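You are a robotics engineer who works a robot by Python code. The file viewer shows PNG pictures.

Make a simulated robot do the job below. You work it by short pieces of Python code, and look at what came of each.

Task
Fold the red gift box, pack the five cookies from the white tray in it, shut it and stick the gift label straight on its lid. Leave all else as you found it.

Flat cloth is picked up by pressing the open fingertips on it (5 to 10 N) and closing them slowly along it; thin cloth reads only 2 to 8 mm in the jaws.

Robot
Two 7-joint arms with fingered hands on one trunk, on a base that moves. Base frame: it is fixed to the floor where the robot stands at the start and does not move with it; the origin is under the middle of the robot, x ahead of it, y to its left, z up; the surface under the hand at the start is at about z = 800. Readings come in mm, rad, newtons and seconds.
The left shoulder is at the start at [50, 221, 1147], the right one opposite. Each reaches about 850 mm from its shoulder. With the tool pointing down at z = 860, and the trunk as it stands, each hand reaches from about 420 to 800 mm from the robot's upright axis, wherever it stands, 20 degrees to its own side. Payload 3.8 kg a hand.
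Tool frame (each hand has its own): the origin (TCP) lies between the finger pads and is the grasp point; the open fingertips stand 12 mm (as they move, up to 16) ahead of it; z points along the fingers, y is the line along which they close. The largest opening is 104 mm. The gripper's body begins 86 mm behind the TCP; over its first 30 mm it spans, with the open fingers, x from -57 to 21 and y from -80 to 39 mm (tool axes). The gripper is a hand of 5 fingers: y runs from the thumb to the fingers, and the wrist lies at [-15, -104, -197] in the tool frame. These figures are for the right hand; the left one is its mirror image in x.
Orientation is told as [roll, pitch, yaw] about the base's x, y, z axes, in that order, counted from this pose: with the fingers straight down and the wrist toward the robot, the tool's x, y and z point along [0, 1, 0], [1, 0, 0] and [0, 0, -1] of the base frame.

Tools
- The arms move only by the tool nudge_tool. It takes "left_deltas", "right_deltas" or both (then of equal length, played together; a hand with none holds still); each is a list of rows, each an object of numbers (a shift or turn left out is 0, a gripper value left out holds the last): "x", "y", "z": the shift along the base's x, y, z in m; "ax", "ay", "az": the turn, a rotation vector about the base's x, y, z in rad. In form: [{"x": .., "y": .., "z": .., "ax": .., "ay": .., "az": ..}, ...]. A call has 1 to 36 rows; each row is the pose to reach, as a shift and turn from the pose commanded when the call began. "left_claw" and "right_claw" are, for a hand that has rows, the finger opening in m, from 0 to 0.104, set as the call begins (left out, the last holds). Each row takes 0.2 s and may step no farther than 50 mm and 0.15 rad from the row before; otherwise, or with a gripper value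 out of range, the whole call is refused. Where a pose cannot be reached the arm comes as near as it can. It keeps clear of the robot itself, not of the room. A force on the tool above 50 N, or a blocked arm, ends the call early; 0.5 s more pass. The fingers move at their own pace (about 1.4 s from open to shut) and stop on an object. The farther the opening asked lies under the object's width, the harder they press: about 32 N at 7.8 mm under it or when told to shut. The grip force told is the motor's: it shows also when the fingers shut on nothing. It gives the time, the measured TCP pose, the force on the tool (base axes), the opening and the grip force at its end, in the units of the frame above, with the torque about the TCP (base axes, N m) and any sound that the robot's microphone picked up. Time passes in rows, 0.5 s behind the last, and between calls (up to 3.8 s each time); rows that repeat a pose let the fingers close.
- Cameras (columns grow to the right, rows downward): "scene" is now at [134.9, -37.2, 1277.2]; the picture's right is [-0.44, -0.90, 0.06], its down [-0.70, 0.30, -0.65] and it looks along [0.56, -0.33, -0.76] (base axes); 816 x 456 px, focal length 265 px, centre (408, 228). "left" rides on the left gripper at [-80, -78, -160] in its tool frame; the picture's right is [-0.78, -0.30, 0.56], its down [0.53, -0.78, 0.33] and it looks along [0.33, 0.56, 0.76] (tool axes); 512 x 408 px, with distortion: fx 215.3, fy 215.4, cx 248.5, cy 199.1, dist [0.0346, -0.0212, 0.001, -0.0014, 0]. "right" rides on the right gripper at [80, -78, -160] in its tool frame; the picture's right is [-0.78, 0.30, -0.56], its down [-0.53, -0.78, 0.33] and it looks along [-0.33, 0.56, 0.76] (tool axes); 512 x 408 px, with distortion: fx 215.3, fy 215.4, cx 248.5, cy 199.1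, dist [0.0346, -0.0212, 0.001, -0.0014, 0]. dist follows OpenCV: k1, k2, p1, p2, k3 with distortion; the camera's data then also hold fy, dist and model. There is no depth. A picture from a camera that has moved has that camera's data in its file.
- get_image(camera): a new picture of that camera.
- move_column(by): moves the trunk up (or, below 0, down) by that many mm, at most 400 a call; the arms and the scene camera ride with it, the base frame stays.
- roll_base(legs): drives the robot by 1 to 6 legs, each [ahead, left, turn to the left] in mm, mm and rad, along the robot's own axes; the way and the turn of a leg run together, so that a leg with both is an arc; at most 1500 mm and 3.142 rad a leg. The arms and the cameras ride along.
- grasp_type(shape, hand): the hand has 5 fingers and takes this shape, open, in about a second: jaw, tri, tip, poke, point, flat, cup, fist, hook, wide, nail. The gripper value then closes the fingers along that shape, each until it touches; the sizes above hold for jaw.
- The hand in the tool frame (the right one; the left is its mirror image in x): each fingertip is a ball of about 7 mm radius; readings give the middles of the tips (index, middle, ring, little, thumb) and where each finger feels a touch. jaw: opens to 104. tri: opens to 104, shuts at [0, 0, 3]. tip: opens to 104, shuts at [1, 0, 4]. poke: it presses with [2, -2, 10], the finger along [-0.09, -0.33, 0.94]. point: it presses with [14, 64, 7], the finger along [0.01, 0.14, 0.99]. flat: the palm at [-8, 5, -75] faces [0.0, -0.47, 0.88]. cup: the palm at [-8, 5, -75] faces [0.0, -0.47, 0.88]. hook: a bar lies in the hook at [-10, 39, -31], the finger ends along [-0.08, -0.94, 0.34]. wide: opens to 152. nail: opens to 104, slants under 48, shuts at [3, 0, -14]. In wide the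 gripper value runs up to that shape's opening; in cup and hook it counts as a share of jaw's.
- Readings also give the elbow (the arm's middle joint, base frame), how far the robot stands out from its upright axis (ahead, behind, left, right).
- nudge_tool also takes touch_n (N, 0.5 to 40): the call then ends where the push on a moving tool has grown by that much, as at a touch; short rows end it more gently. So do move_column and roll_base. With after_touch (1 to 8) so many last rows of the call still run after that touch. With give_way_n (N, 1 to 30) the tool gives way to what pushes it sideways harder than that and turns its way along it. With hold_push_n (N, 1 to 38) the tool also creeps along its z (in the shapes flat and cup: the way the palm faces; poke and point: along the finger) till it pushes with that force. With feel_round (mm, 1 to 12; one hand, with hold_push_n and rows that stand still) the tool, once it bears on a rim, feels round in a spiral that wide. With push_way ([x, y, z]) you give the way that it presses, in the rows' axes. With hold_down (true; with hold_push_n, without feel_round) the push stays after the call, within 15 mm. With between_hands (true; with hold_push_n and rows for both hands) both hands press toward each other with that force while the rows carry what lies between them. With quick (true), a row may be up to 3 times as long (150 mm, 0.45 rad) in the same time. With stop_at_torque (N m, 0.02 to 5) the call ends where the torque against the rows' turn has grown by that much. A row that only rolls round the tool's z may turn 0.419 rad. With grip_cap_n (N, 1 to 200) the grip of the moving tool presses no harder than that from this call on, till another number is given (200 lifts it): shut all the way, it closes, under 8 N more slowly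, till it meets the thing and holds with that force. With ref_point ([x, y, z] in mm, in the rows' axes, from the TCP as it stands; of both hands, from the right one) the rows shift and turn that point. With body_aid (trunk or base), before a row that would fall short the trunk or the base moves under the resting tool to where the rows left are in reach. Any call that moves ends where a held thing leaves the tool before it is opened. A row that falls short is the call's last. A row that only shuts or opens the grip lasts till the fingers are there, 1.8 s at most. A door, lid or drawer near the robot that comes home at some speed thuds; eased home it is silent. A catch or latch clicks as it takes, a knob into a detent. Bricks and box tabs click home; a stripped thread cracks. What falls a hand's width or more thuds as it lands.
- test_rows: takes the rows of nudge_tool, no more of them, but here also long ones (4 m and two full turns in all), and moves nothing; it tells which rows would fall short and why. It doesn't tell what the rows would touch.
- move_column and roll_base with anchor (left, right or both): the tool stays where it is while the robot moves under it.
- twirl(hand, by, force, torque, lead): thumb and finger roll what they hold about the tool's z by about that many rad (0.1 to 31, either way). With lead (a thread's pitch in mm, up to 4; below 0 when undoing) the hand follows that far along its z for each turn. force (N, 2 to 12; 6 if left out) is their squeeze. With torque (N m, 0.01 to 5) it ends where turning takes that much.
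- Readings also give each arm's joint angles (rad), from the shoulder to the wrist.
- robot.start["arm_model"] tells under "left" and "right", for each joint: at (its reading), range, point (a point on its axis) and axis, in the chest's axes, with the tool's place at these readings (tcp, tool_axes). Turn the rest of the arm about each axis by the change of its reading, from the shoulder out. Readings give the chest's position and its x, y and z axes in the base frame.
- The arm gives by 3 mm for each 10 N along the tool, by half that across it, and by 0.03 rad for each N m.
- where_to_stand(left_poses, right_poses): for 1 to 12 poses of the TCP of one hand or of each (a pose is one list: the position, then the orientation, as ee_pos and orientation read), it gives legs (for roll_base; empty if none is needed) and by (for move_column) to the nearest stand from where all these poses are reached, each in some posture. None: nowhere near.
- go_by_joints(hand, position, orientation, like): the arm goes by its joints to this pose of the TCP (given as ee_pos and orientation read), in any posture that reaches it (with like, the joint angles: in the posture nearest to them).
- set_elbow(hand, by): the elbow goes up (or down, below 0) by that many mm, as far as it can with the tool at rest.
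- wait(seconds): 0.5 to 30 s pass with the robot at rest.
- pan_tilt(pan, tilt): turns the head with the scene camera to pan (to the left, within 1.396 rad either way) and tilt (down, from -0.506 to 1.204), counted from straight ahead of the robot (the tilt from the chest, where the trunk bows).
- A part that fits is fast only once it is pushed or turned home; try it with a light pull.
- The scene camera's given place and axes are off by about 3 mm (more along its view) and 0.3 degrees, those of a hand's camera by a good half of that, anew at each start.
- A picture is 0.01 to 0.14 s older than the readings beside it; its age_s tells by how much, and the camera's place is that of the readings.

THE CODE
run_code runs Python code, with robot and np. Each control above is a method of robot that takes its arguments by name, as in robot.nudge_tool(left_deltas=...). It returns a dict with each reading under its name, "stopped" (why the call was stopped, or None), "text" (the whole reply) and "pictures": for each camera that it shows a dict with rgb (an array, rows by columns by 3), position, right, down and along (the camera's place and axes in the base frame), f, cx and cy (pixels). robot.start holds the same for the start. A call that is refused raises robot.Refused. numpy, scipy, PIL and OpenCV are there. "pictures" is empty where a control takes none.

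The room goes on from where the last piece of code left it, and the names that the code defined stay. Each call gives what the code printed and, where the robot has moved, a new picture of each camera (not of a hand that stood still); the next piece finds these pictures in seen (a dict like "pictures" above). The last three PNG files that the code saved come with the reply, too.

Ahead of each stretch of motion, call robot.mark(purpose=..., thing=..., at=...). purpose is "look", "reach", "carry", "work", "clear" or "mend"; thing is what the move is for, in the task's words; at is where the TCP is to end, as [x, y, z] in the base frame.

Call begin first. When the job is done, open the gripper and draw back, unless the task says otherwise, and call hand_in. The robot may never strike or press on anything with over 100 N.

Request:
begin()

```text
The code runs in /workdir/runs/start0.
clock: 0.0
left_ee_pos: [556.9, -60.6, 1096.4]
left_orientation: [0.0, 0.001, 0.0]
left_ft_force: [0.3, -0.7, -0.1]
left_moment: [-0.01, 0.01, 0.01]
left_grip_width: 103.3
left_grasp_force: 0.0
left_shape: jaw
left_fingertips: [[-6.6, 58.0, 2.7], [11.2, 59.0, 4.0], [28.2, 60.3, -0.2], [43.5, 57.0, -19.4], [-0.2, -58.4, 1.1]]
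left_joint angles: [1.473, -0.019, -0.829, 1.454, 0.508, -1.923, 0.899]
left_elbow: [335.9, 195.1, 1100.2]
right_ee_pos: [333.7, -442.3, 1044.0]
right_orientation: [-0.002, 0.0, 0.0]
right_ft_force: [-0.6, 0.2, 0.0]
right_moment: [0.03, 0.0, -0.01]
right_grip_width: 103.7
right_grasp_force: 0.0
right_shape: jaw
right_fingertips: [[5.4, 57.9, 3.3], [-11.2, 58.6, 2.9], [-27.7, 59.3, -0.7], [-43.5, 57.1, -20.0], [-0.4, -59.3, 1.5]]
right_joint angles: [1.052, 2.412, -0.895, 2.293, 2.051, -0.754, 0.007]
right_elbow: [-96.9, -434.5, 1283.0]
trunk travel left (down, up): [-225.0, 231.0]
robot x, y, heading: [-2.8, 0.3, -0.001]
stands out: [632.0, 316.0, 300.0, 505.0]
chest position: [11.5, -1.1, 1152.6]
chest axes: [[0.99, 0.0, -0.141], [0.0, 1.0, 0.0001], [0.141, -0.0001, 0.99]]
head pan, tilt: [-0.459, 0.735]
at 0 s; pictures: scene, right, left
```

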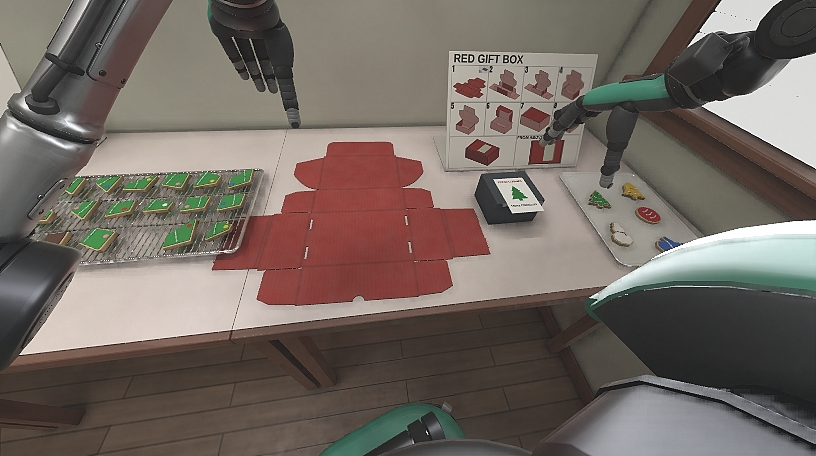

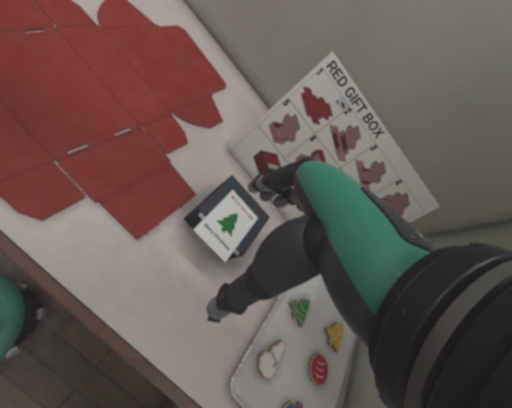

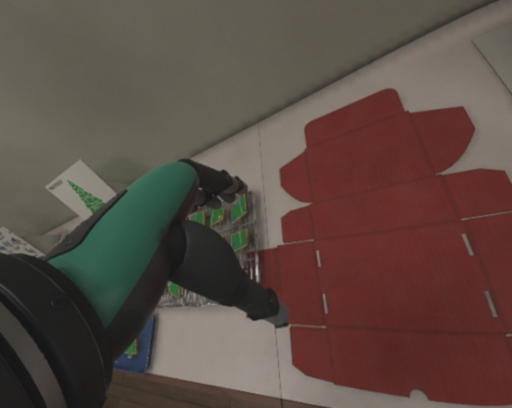

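```python
import numpy as np, cv2, json
from PIL import Image
print(robot.start.keys())
print(robot.start['text'] if 'text' in robot.start else '')
P=robot.start['pictures']
for k,v in P.items():
    print(k,{a:(b if a!='rgb' else b.shape) for a,b in v.items()})
print(json.dumps(robot.start['arm_model'],default=str))
def crop(img,x0,y0,x1,y1,s,name):
    im=Image.fromarray(img[y0:y1,x0:x1]).resize(((x1-x0)*s,(y1-y0)*s),Image.LANCZOS); im.save(name)
crop(P['scene']['rgb'],430,40,610,180,7,'card.png')
crop(P['scene']['rgb'],200,130,510,315,4,'blank.png')
crop(P['right']['rgb'],220,40,450,250,5,'card2.png')
```

```text
dict_keys(['stopped', 'text', 'clock', 'left_ee_pos', 'left_orientation', 'left_ft_force', 'left_moment', 'left_grip_width', 'left_grasp_force', 'left_shape', 'left_fingertips', 'left_joint angles', 'left_elbow', 'right_ee_pos', 'right_orientation', 'right_ft_force', 'right_moment', 'right_grip_width', 'right_grasp_force', 'right_shape', 'right_fingertips', 'right_joint angles', 'right_elbow', 'trunk travel left (down, up)', 'robot x, y, heading', 'stands out', 'chest position', 'chest axes', 'head pan, tilt', 'pictures', 'arm_model'])
clock: 0.0
left_ee_pos: [556.9, -60.6, 1096.4]
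left_orientation: [0.0, 0.001, 0.0]
left_ft_force: [0.3, -0.7, -0.1]
left_moment: [-0.01, 0.01, 0.01]
left_grip_width: 103.3
left_grasp_force: 0.0
left_shape: jaw
left_fingertips: [[-6.6, 58.0, 2.7], [11.2, 59.0, 4.0], [28.2, 60.3, -0.2], [43.5, 57.0, -19.4], [-0.2, -58.4, 1.1]]
left_joint angles: [1.473, -0.019, -0.829, 1.454, 0.508, -1.923, 0.899]
left_elbow: [335.9, 195.1, 1100.2]
right_ee_pos: [333.7, -442.3, 1044.0]
right_orientation: [-0.002, 0.0, 0.0]
right_ft_force: [-0.6, 0.2, 0.0]
right_moment: [0.03, 0.0, -0.01]
right_grip_width: 103.7
right_grasp_force: 0.0
right_shape: jaw
right_fingertips: [[5.4, 57.9, 3.3], [-11.2, 58.6, 2.9], [-27.7, 59.3, -0.7], [-43.5, 57.1, -20.0], [-0.4, -59.3, 1.5]]
right_joint angles: [1.052, 2.412, -0.895, 2.293, 2.051, -0.754, 0.007]
right_elbow: [-96.9, -434.5, 1283.0]
trunk travel left (down, up): [-225.0, 231.0]
robot x, y, heading: [-2.8, 0.3, -0.001]
stands out: [632.0, 316.0, 300.0, 505.0]
chest position: [11.5, -1.1, 1152.6]
chest axes: [[0.99, 0.0, -0.141], [0.0, 1.0, 0.0001], [0.141, -0.0001, 0.99]]
head pan, tilt: [-0.459, 0.735]
scene {'position': array([ 134.9,  -37.2, 1277.2]), 'right': array([-0.438 , -0.8968,  0.0623]), 'down': array([-0.6997,  0.2966, -0.65  ]), 'along': array([ 0.5645, -0.3282, -0.7574]), 'f': 264.7, 'cx': 408.0, 'cy': 228.0, 'age_s': 0.029, 'rgb': (456, 816, 3)}
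right {'position': array([ 254.2, -362.5, 1206.5]), 'right': array([ 0.2972, -0.7768,  0.5552]), 'down': array([-0.7766, -0.5349, -0.3327]), 'along': array([ 0.5554, -0.3324, -0.7623]), 'f': 215.3, 'cx': 248.5, 'cy': 199.1, 'fy': 215.4, 'dist': array([ 0.0346, -0.0212,  0.001 , -0.0014,  0.    ]), 'model': 'radial', 'age_s': 0.015, 'rgb': (408, 512, 3)}
left {'position': array([ 479.2, -139.7, 1255.3]), 'right': array([-0.2958, -0.7755, -0.5578]), 'down': array([-0.7778,  0.5345, -0.3306]), 'along': array([ 0.5545,  0.3361, -0.7613]), 'f': 215.3, 'cx': 248.5, 'cy': 199.1, 'fy': 215.4, 'dist': array([ 0.0346, -0.0212,  0.001 , -0.0014,  0.    ]), 'model': 'radial', 'age_s': 0.047, 'rgb': (408, 512, 3)}
{"left": {"at": [1.47253, -0.01937, -0.82955, 1.45334, 0.50824, -1.92353, 0.89937], "range": [[-1.15192, 2.96706], [-0.40143, 2.56563], [-2.56563, 2.56563], [0.03491, 2.51327], [-2.86234, 2.86234], [-2.00713, 2.00713], [-3.00197, 3.00197]], "point": [[39.7, 152.2, 0.2], [39.7, 221.2, 0.2], [126.9, 219.5, -8.4], [331.8, 193.8, -8.5], [378.5, 118.7, 55.3], [416.1, -45.2, 201.9], [455.0, -45.1, 163.1]], "axis": [[0.0, -1.0, 0.0001], [0.0979, 0.0001, 0.9952], [-0.995, 0.0194, 0.0979], [-0.0853, -0.6752, -0.7327], [-0.1682, 0.7346, -0.6574], [-0.5524, -0.6225, -0.5543], [-0.7081, -0.0004, 0.7061]], "slides": [false, false, false, false, false, false, false], "tcp": [547.2, -60.1, 21.3], "tool_axes": [[-0.0007, 1.0, -0.0001], [0.9901, 0.0007, 0.1405], [0.1405, 0.0, -0.9901]]}, "right": {"at": [1.05243, 2.41135, -0.89518, 2.29354, 2.05006, -0.75363, 0.00768], "range": [[-1.15192, 2.96706], [-0.40143, 2.56563], [-2.56563, 2.56563], [0.03491, 2.51327], [-2.86234, 2.86234], [-2.00713, 2.00713], [-3.00197, 3.00197]], "point": [[39.7, -151.9, 0.3], [39.7, -221.0, 0.3], [-17.0, -279.4,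 32.6], [-126.7, -432.9, 116.5], [-21.3, -458.5, 127.1], [201.6, -457.4, 120.5], [240.6, -457.4, 81.6]], "axis": [[0.0, -1.0, 0.0001], [-0.4953, -0.0001, -0.8687], [-0.6473, -0.667, 0.3691], [0.0241, 0.4661, 0.8844], [0.9995, 0.0052, -0.0299], [0.0053, -1.0, 0.0054], [0.7084, -0.0001, -0.7058]], "slides": [false, false, false, false, false, false, false], "tcp": [332.9, -442.4, -60.1], "tool_axes": [[0.0001, 1.0, 0.0], [0.99, -0.0001, 0.141], [0.141, 0.0, -0.99]]}}
at 0 s; pictures: card.png, blank.png, card2.png
```

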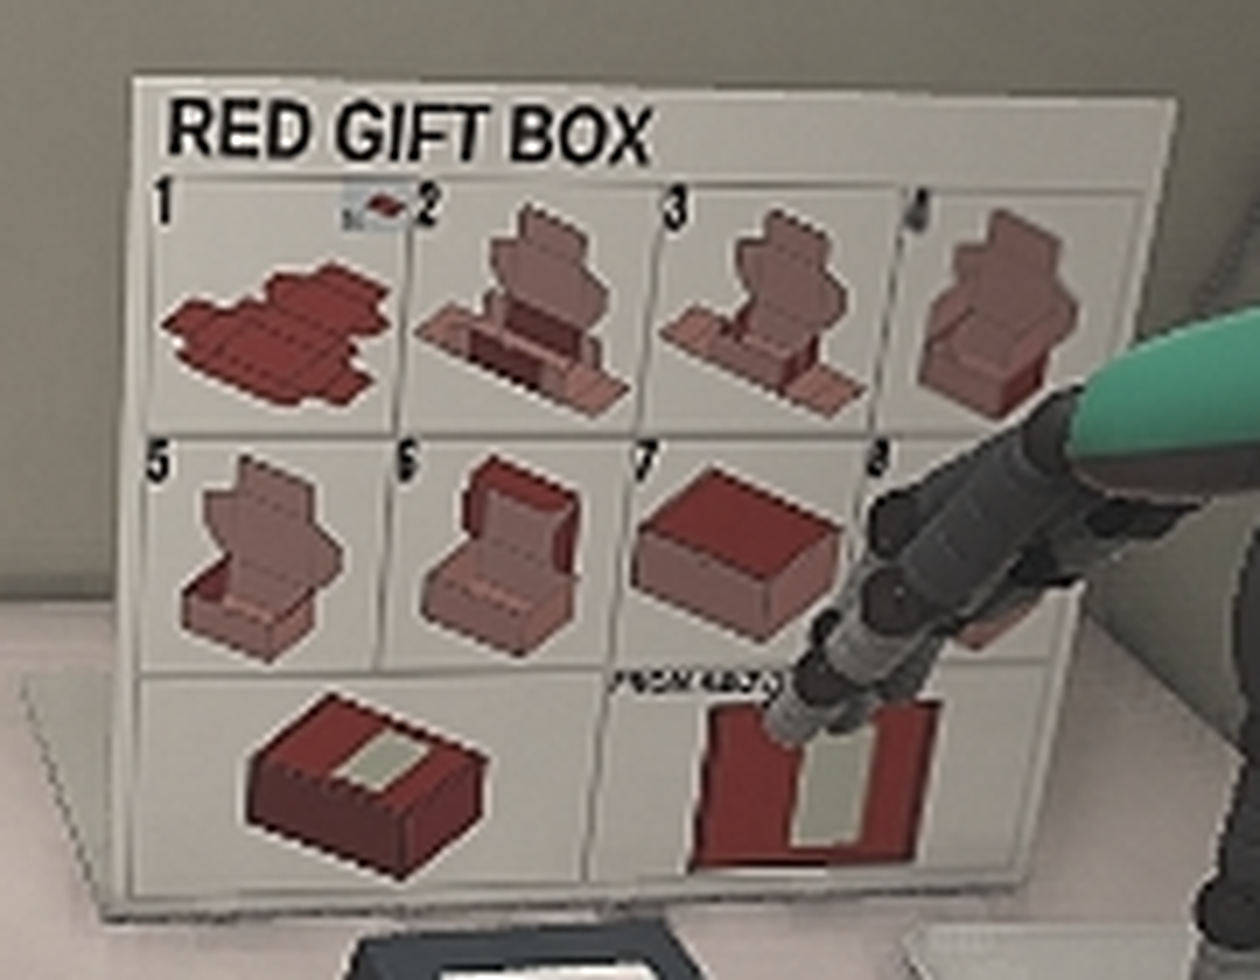

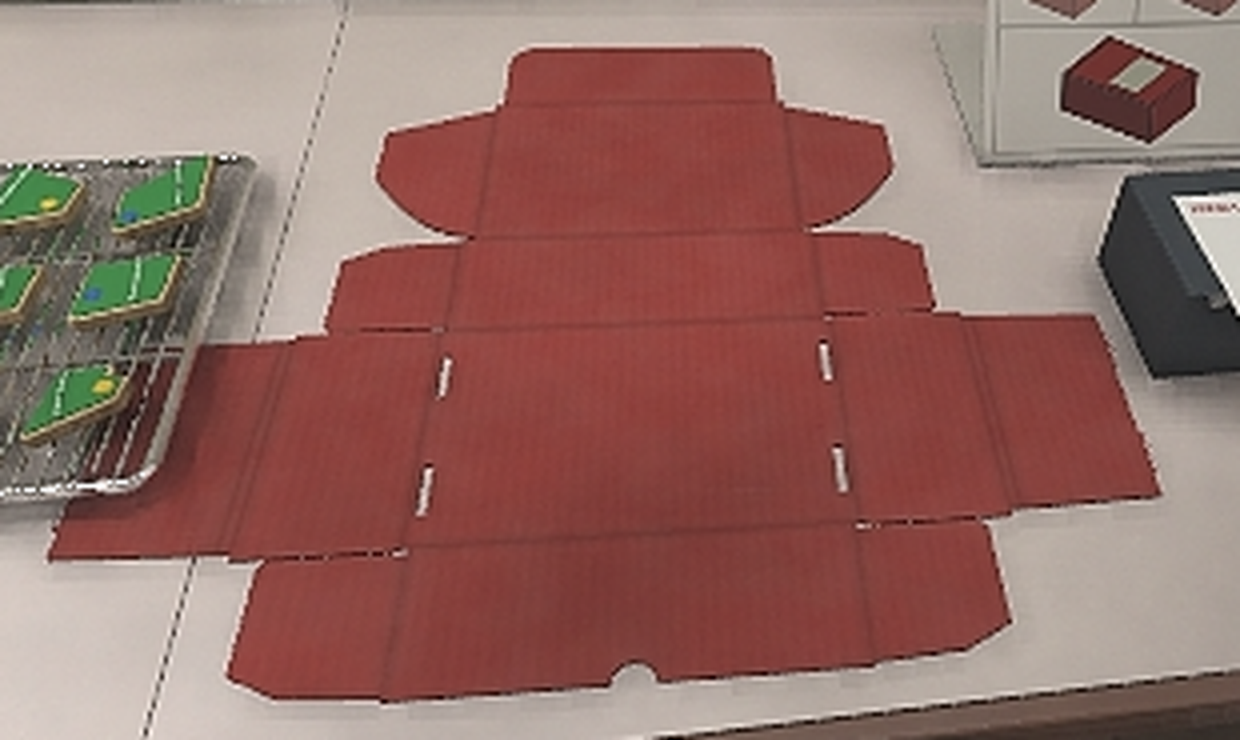

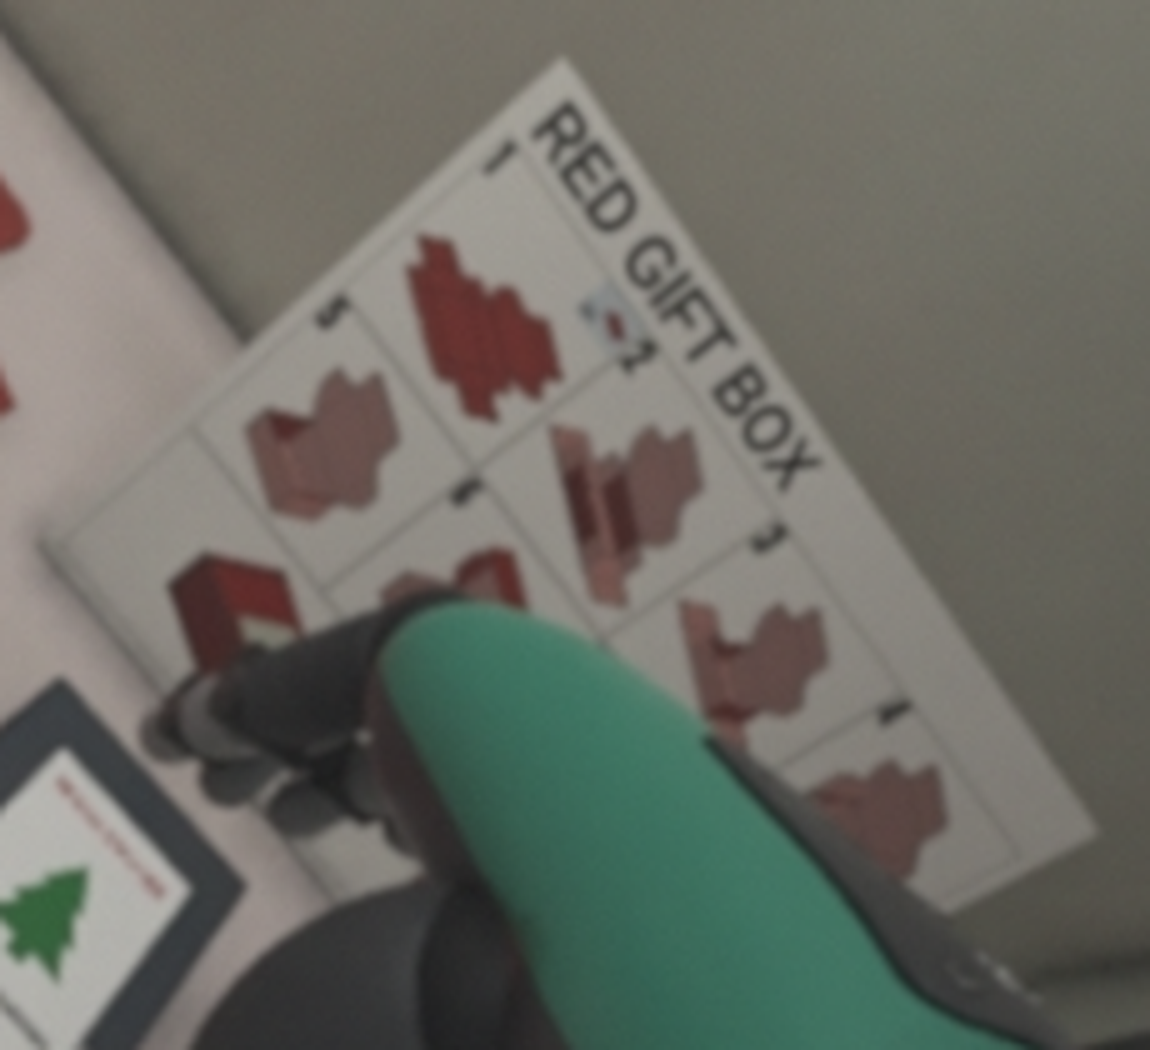

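```python
def proj(c,Pw):
    Pw=np.asarray(Pw,float); d=Pw-np.asarray(c['position'])
    X=d@np.asarray(c['right']);Y=d@np.asarray(c['down']);Z=d@np.asarray(c['along'])
    x=X/Z;y=Y/Z
    if 'dist' in c and c['dist'] is not None:
        k1,k2,p1,p2,k3=c['dist'];r2=x*x+y*y
        rad=1+k1*r2+k2*r2*r2+k3*r2**3
        x,y=x*rad+2*p1*x*y+p2*(r2+2*x*x), y*rad+p1*(r2+2*y*y)+2*p2*x*y
    u=c['cx']+c['f']*x; v=c['cy']+c.get('fy',c['f'])*y
    return np.stack([u,v],-1)
def ray(c,u,v):
    x=(u-c['cx'])/c['f'];y=(v-c['cy'])/c.get('fy',c['f'])
    if 'dist' in c and c['dist'] is not None:
        K=np.array([[c['f'],0,c['cx']],[0,c['fy'],c['cy']],[0,0,1]])
        x,y=cv2.undistortPoints(np.array([[[u,v]]],float),K,np.array(c['dist']))[0,0]
    d=x*np.asarray(c['right'])+y*np.asarray(c['down'])+np.asarray(c['along'])
    return np.asarray(c['position'],float),d/np.linalg.norm(d)
def onz(c,u,v,z=800):
    o,d=ray(c,u,v); return o+d*(z-o[2])/d[2]
def tri(*obs):
    A=np.zeros((3,3));b=np.zeros(3)
    rs=[ray(*o) for o in obs]
    for o,d in rs:
        M=np.eye(3)-np.outer(d,d);A+=M;b+=M@o
    p=np.linalg.solve(A,b)
    return p,[np.linalg.norm(np.cross(p-o,d)) for o,d in rs]
def ortho(c,x0,x1,y0,y1,z=800,s=1.5,name=None,grid=50):
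    # up = +x, left=+y
    H=int((x1-x0)*s);W=int((y1-y0)*s)
    xs=x1-(np.arange(H)+.5)/s; ys=y1-(np.arange(W)+.5)/s
    X,Y=np.meshgrid(xs,ys,indexing='ij')
    Pw=np.stack([X,Y,np.full_like(X,z)],-1)
    uv=proj(c,Pw).astype(np.float32)
    d=Pw-np.asarray(c['position']); Z=d@np.asarray(c['along'])
    bad=(Z<0.45*np.linalg.norm(d,axis=-1))
    uv[bad]=-10
    im=cv2.remap(c['rgb'],uv[...,0],uv[...,1],cv2.INTER_CUBIC)
    if grid:
        ov=im.copy()
        for x in range(int(np.ceil(x0/grid))*grid,int(x1)+1,grid):
            r=int((x1-x)*s);cv2.line(ov,(0,r),(W,r),(0,255,255),1);cv2.putText(im,str(x),(2,r-2),0,.4,(0,0,255),1);cv2.putText(ov,str(x),(2,r-2),0,.4,(0,0,255),1)
        for y in range(int(np.ceil(y0/grid))*grid,int(y1)+1,grid):
            q=int((y1-y)*s);cv2.line(ov,(q,0),(q,H),(0,255,255),1);cv2.putText(im,str(y),(q+2,12),0,.4,(0,0,255),1);cv2.putText(ov,str(y),(q+2,12),0,.4,(0,0,255),1)
        im=cv2.addWeighted(im,.75,ov,.25,0)
    if name: Image.fromarray(im).save(name)
    return im
ortho(P['scene'],0,900,-800,450,s=1.1,name='o1.png')
ortho(P['left'],200,900,-600,300,s=1.4,name='o2.png')
ortho(P['right'],0,900,-850,100,s=1.2,name='o3.png');
```

```text
at 0 s; pictures: o1.png, o2.png, o3.png
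```

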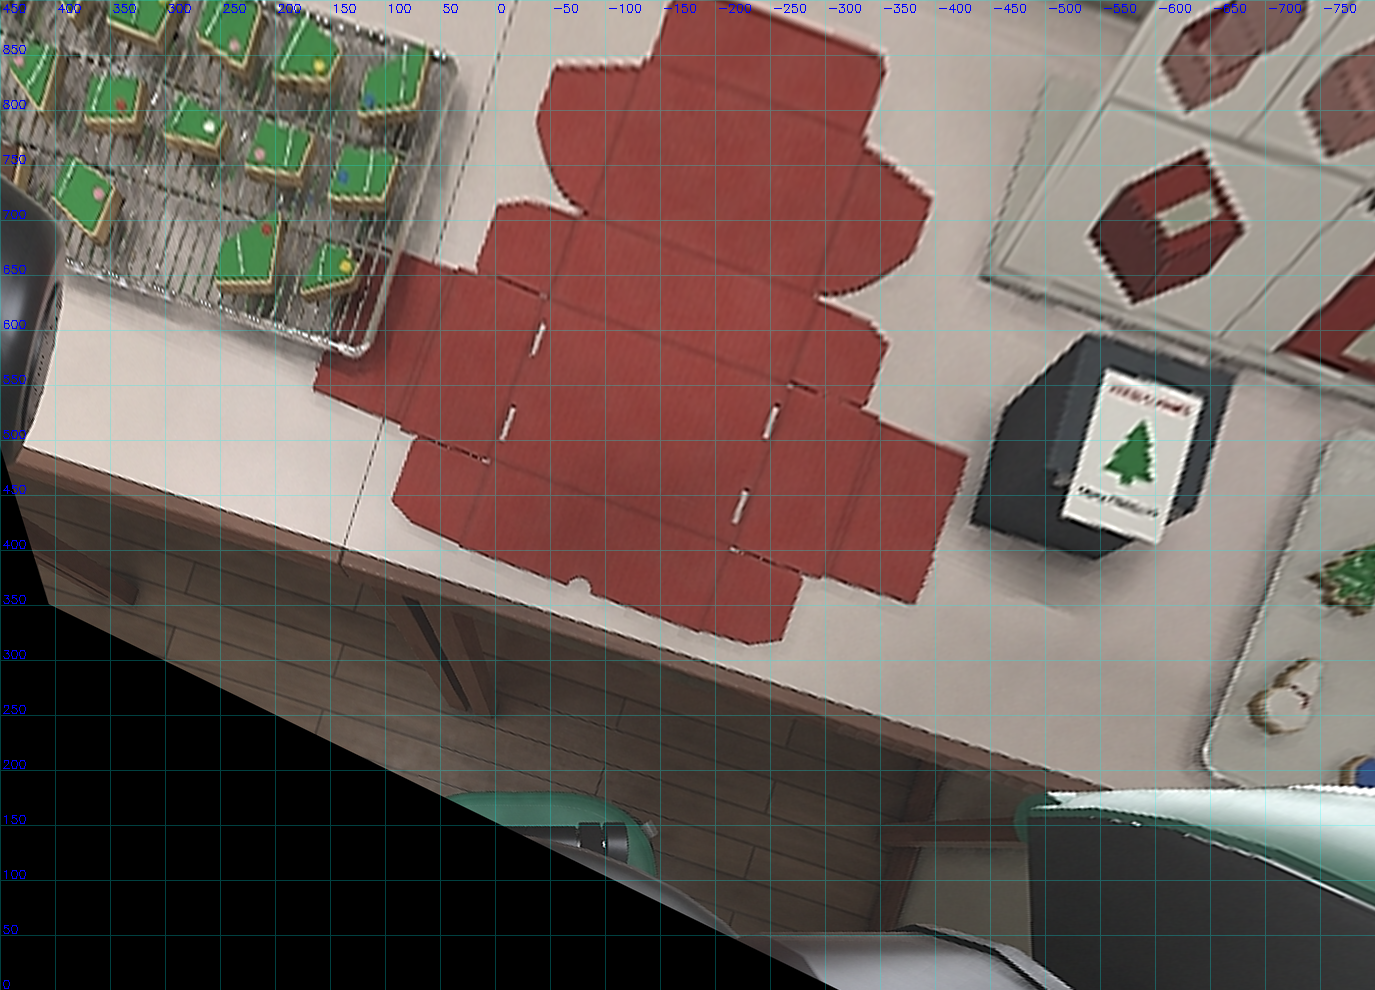

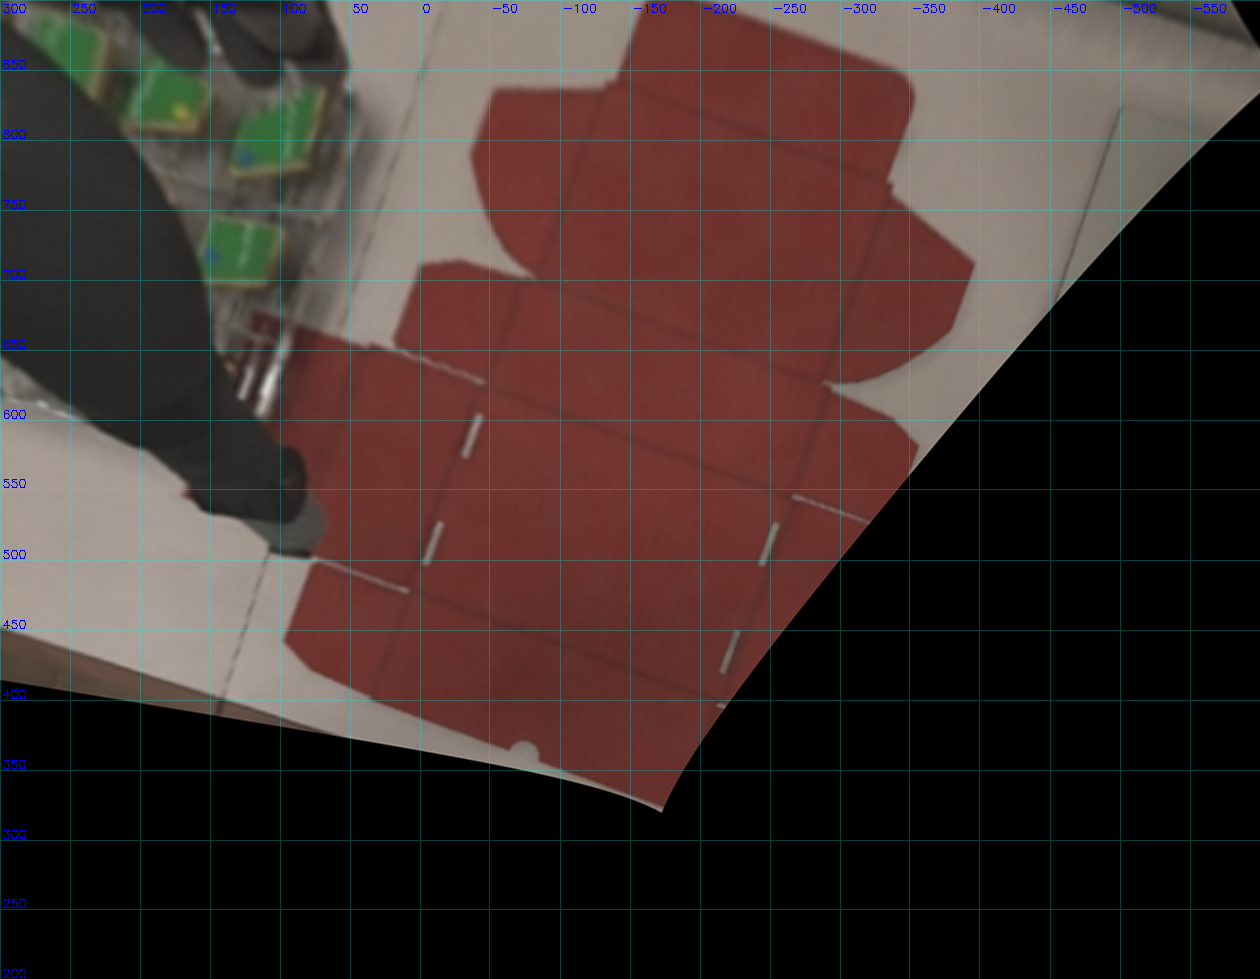

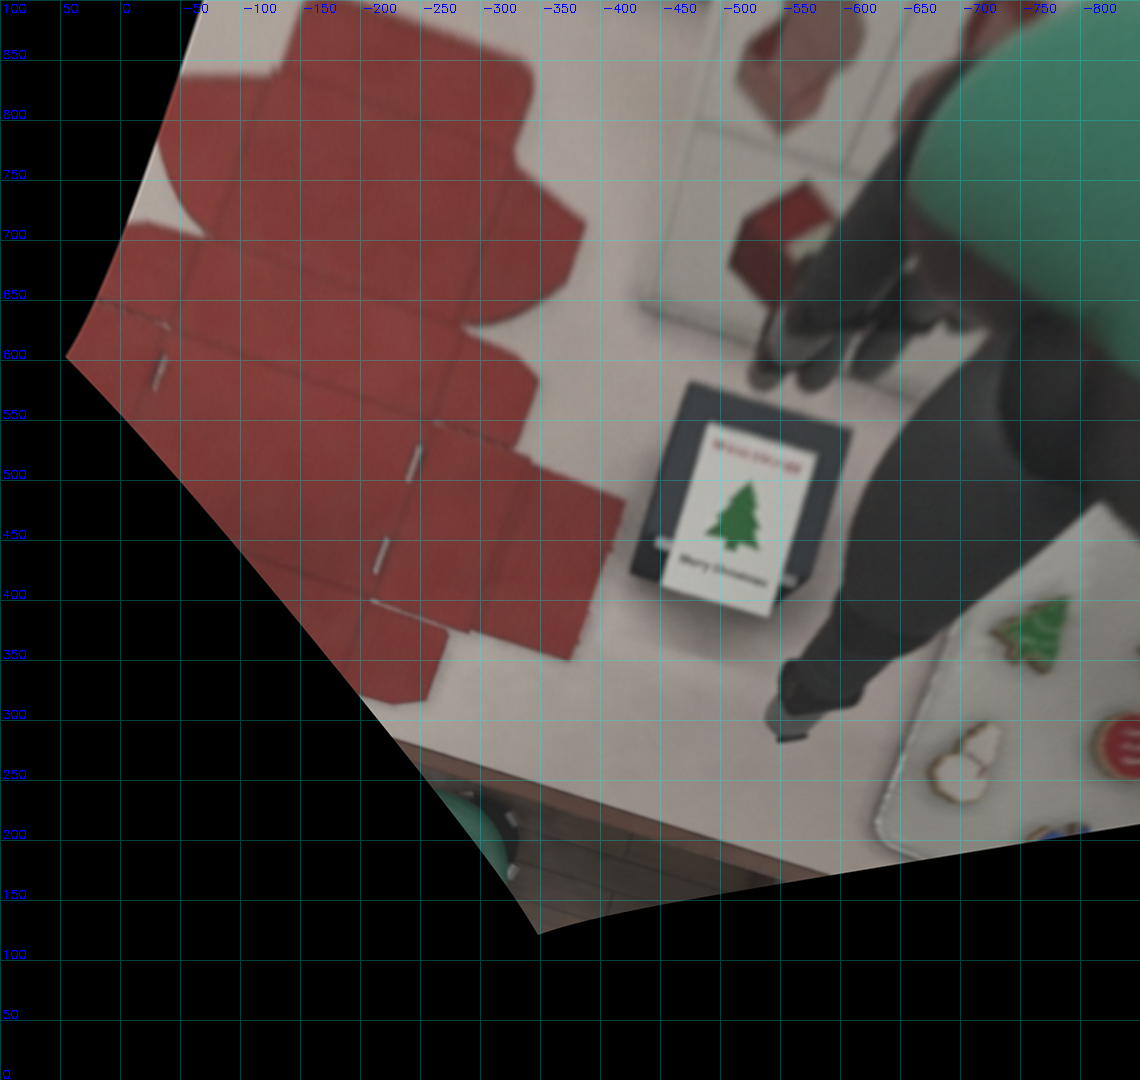

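```python
def Rz(a): return np.array([[np.cos(a),-np.sin(a),0],[np.sin(a),np.cos(a),0],[0,0,1]])
def orthoF(c,O,ang,u0,u1,v0,v1,z=800,s=2,name=None,grid=50,gain=1):
    H=int((u1-u0)*s);W=int((v1-v0)*s)
    us=u1-(np.arange(H)+.5)/s; vs=v1-(np.arange(W)+.5)/s
    U,V=np.meshgrid(us,vs,indexing='ij')
    ca,sa=np.cos(ang),np.sin(ang)
    Pw=np.stack([O[0]+ca*U-sa*V,O[1]+sa*U+ca*V,np.full_like(U,z)],-1)
    uv=proj(c,Pw).astype(np.float32)
    d=Pw-np.asarray(c['position']); Z=d@np.asarray(c['along'])
    uv[Z<0.4*np.linalg.norm(d,axis=-1)]=-10
    im=cv2.remap(c['rgb'],uv[...,0],uv[...,1],cv2.INTER_CUBIC)
    if gain!=1: im=np.clip(im.astype(float)*gain,0,255).astype(np.uint8)
    if grid:
        ov=im.copy()
        for x in range(int(np.ceil(u0/grid))*grid,int(u1)+1,grid):
            r=int((u1-x)*s);cv2.line(ov,(0,r),(W,r),(0,255,255),1)
            for q in(im,ov):cv2.putText(q,str(x),(2,r-2),0,.4,(0,0,255),1)
        for y in range(int(np.ceil(v0/grid))*grid,int(v1)+1,grid):
            r=int((v1-y)*s);cv2.line(ov,(r,0),(r,H),(0,255,255),1)
            for q in(im,ov):cv2.putText(q,str(y),(r+2,12),0,.4,(0,0,255),1)
        im=cv2.addWeighted(im,.8,ov,.2,0)
    if name: Image.fromarray(im).save(name)
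    return im
O=np.array([512.,-129.]);ang=np.radians(-19.5)
for k in P: orthoF(P[k],O,ang,-220,480,-350,350,s=2,name=f'f_{k}.png',gain=1.2 if k=='scene' else 1.5)
```

```text
at 0 s; pictures: f_scene.png, f_right.png, f_left.png
```

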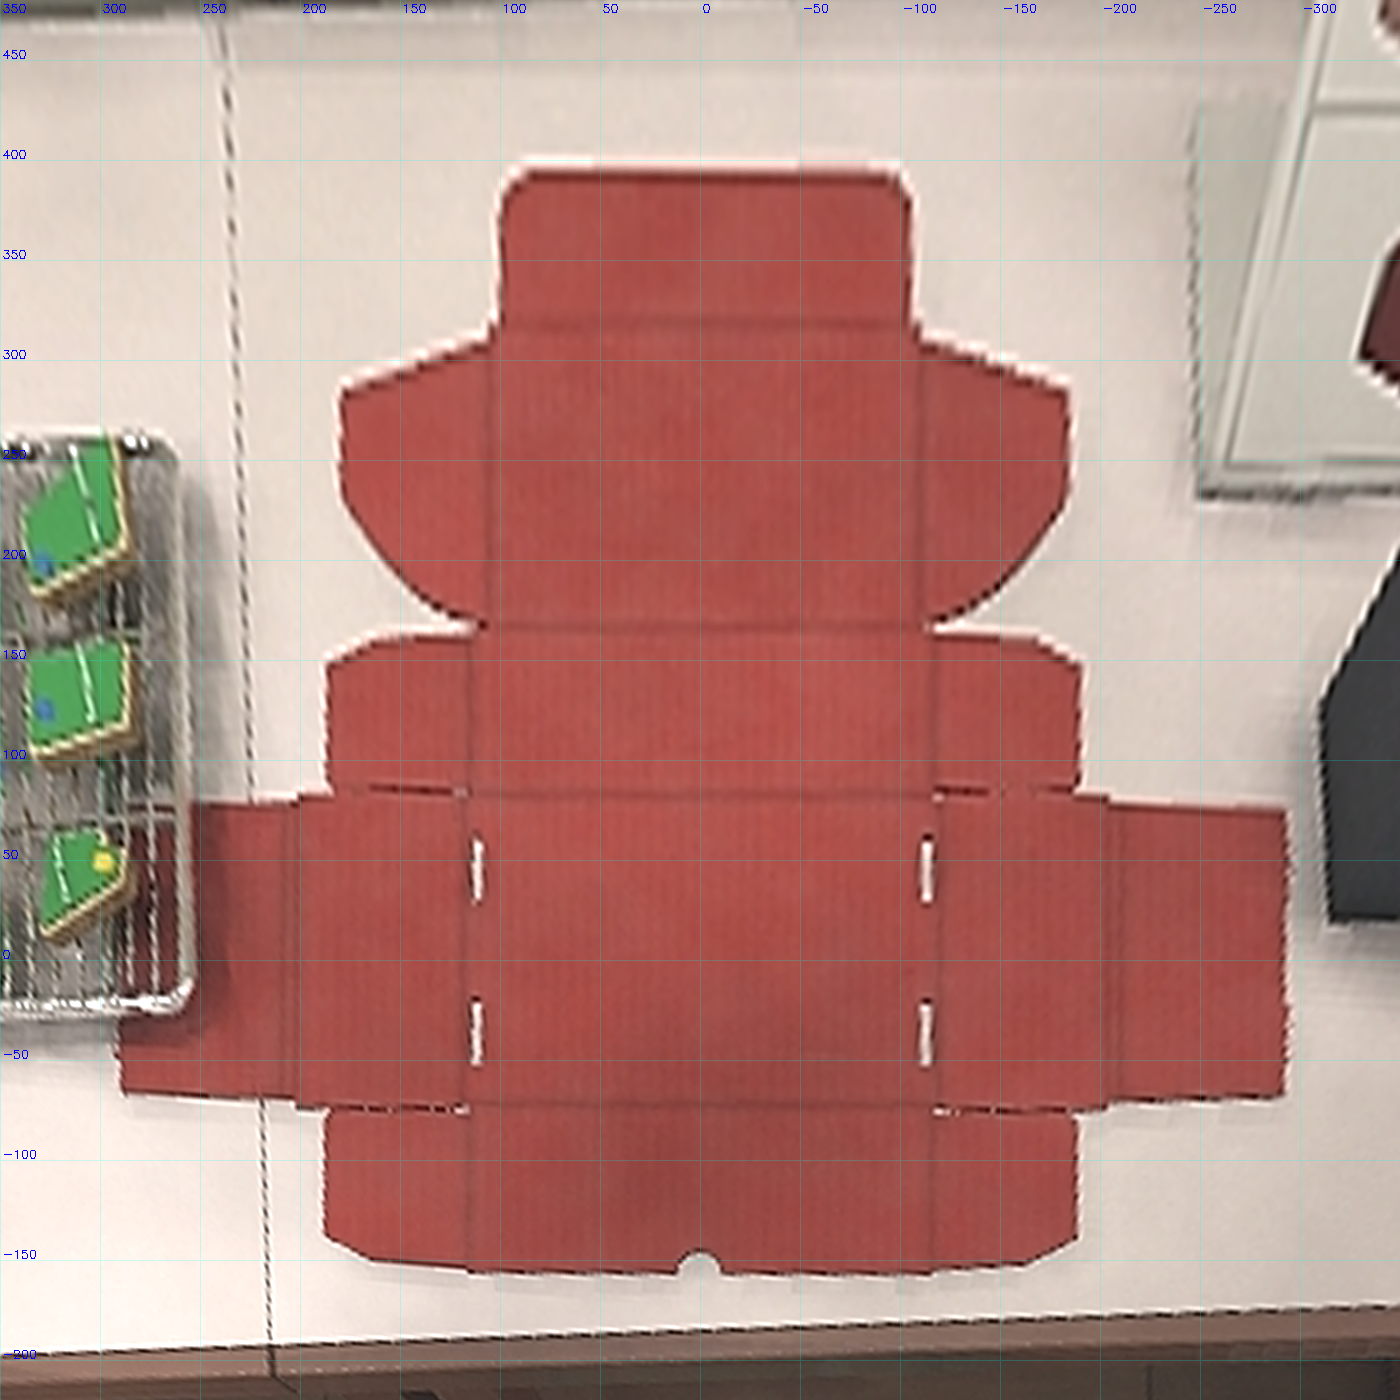

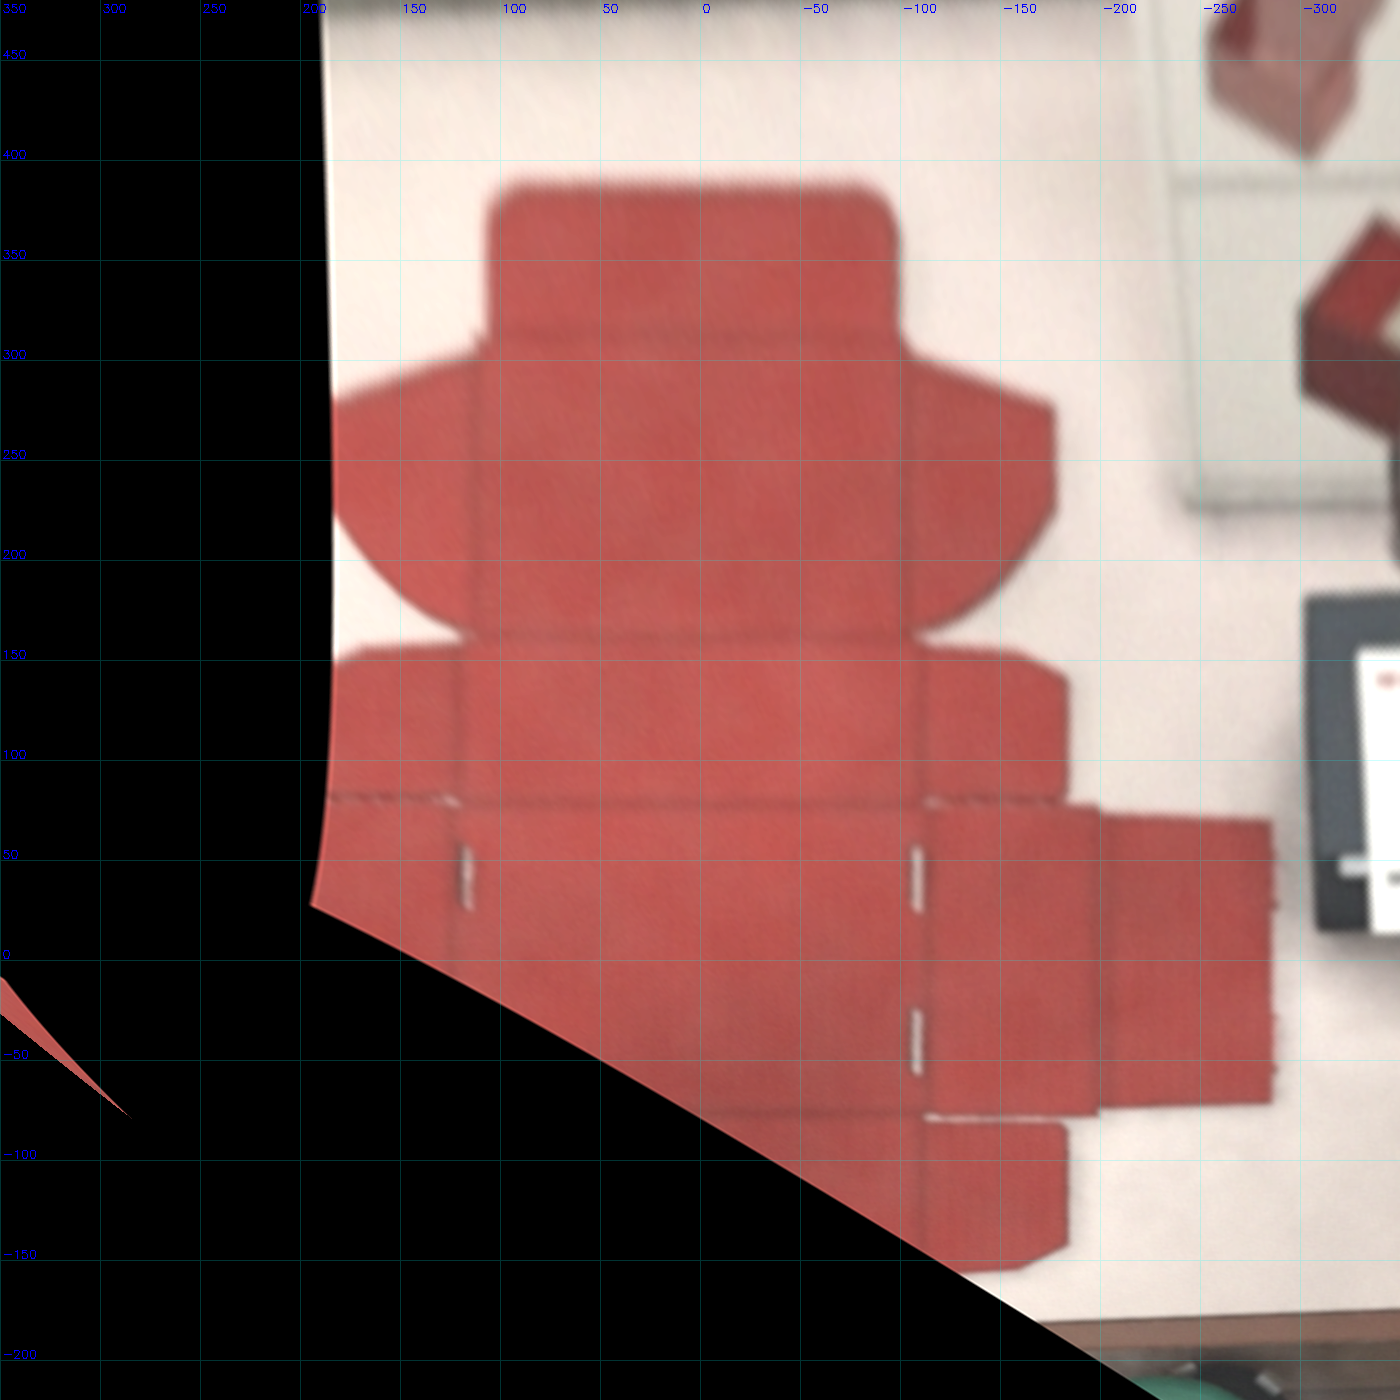

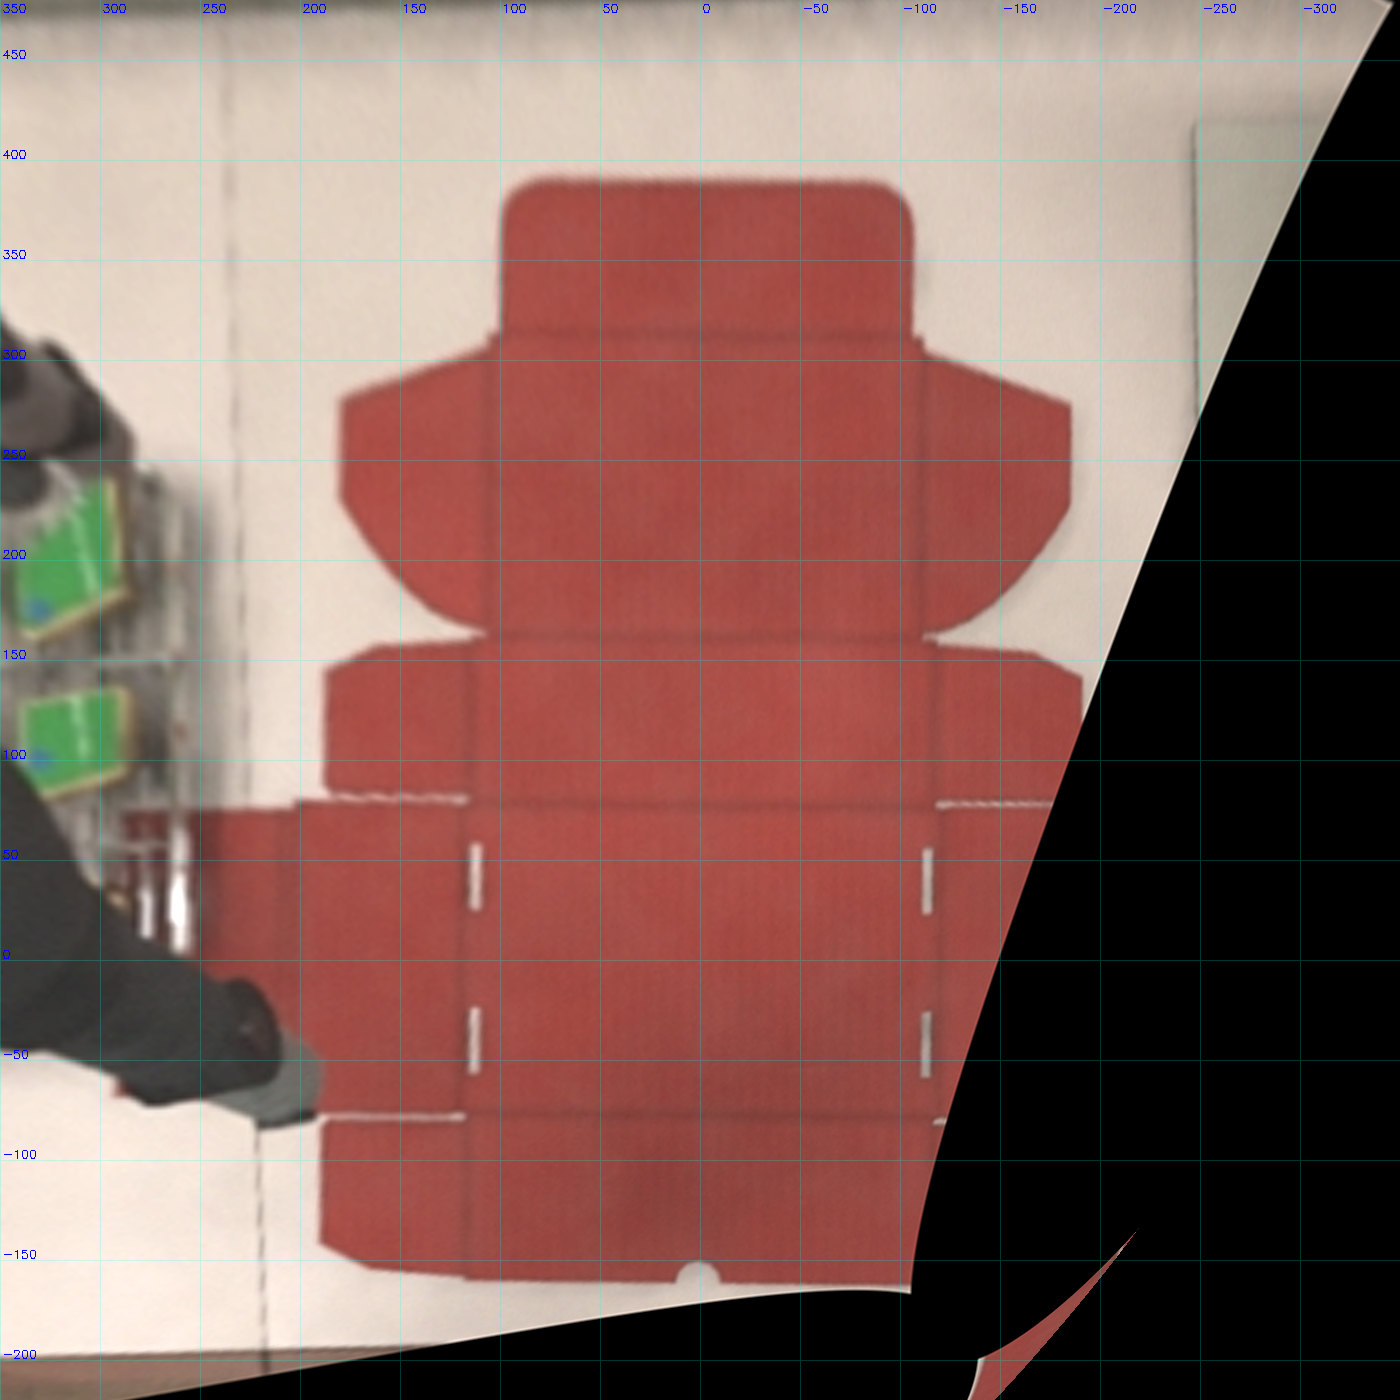

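```python
print([a for a in dir(robot) if not a.startswith('_')])
crop(P['scene']['rgb'],190,0,330,140,8,'lh.png')
crop(P['scene']['rgb'],460,80,700,280,5,'rh.png')
crop(P['scene']['rgb'],150,155,290,290,8,'rack.png')
```

```text
['Refused', 'start']
at 0 s; pictures: lh.png, rh.png, rack.png
```

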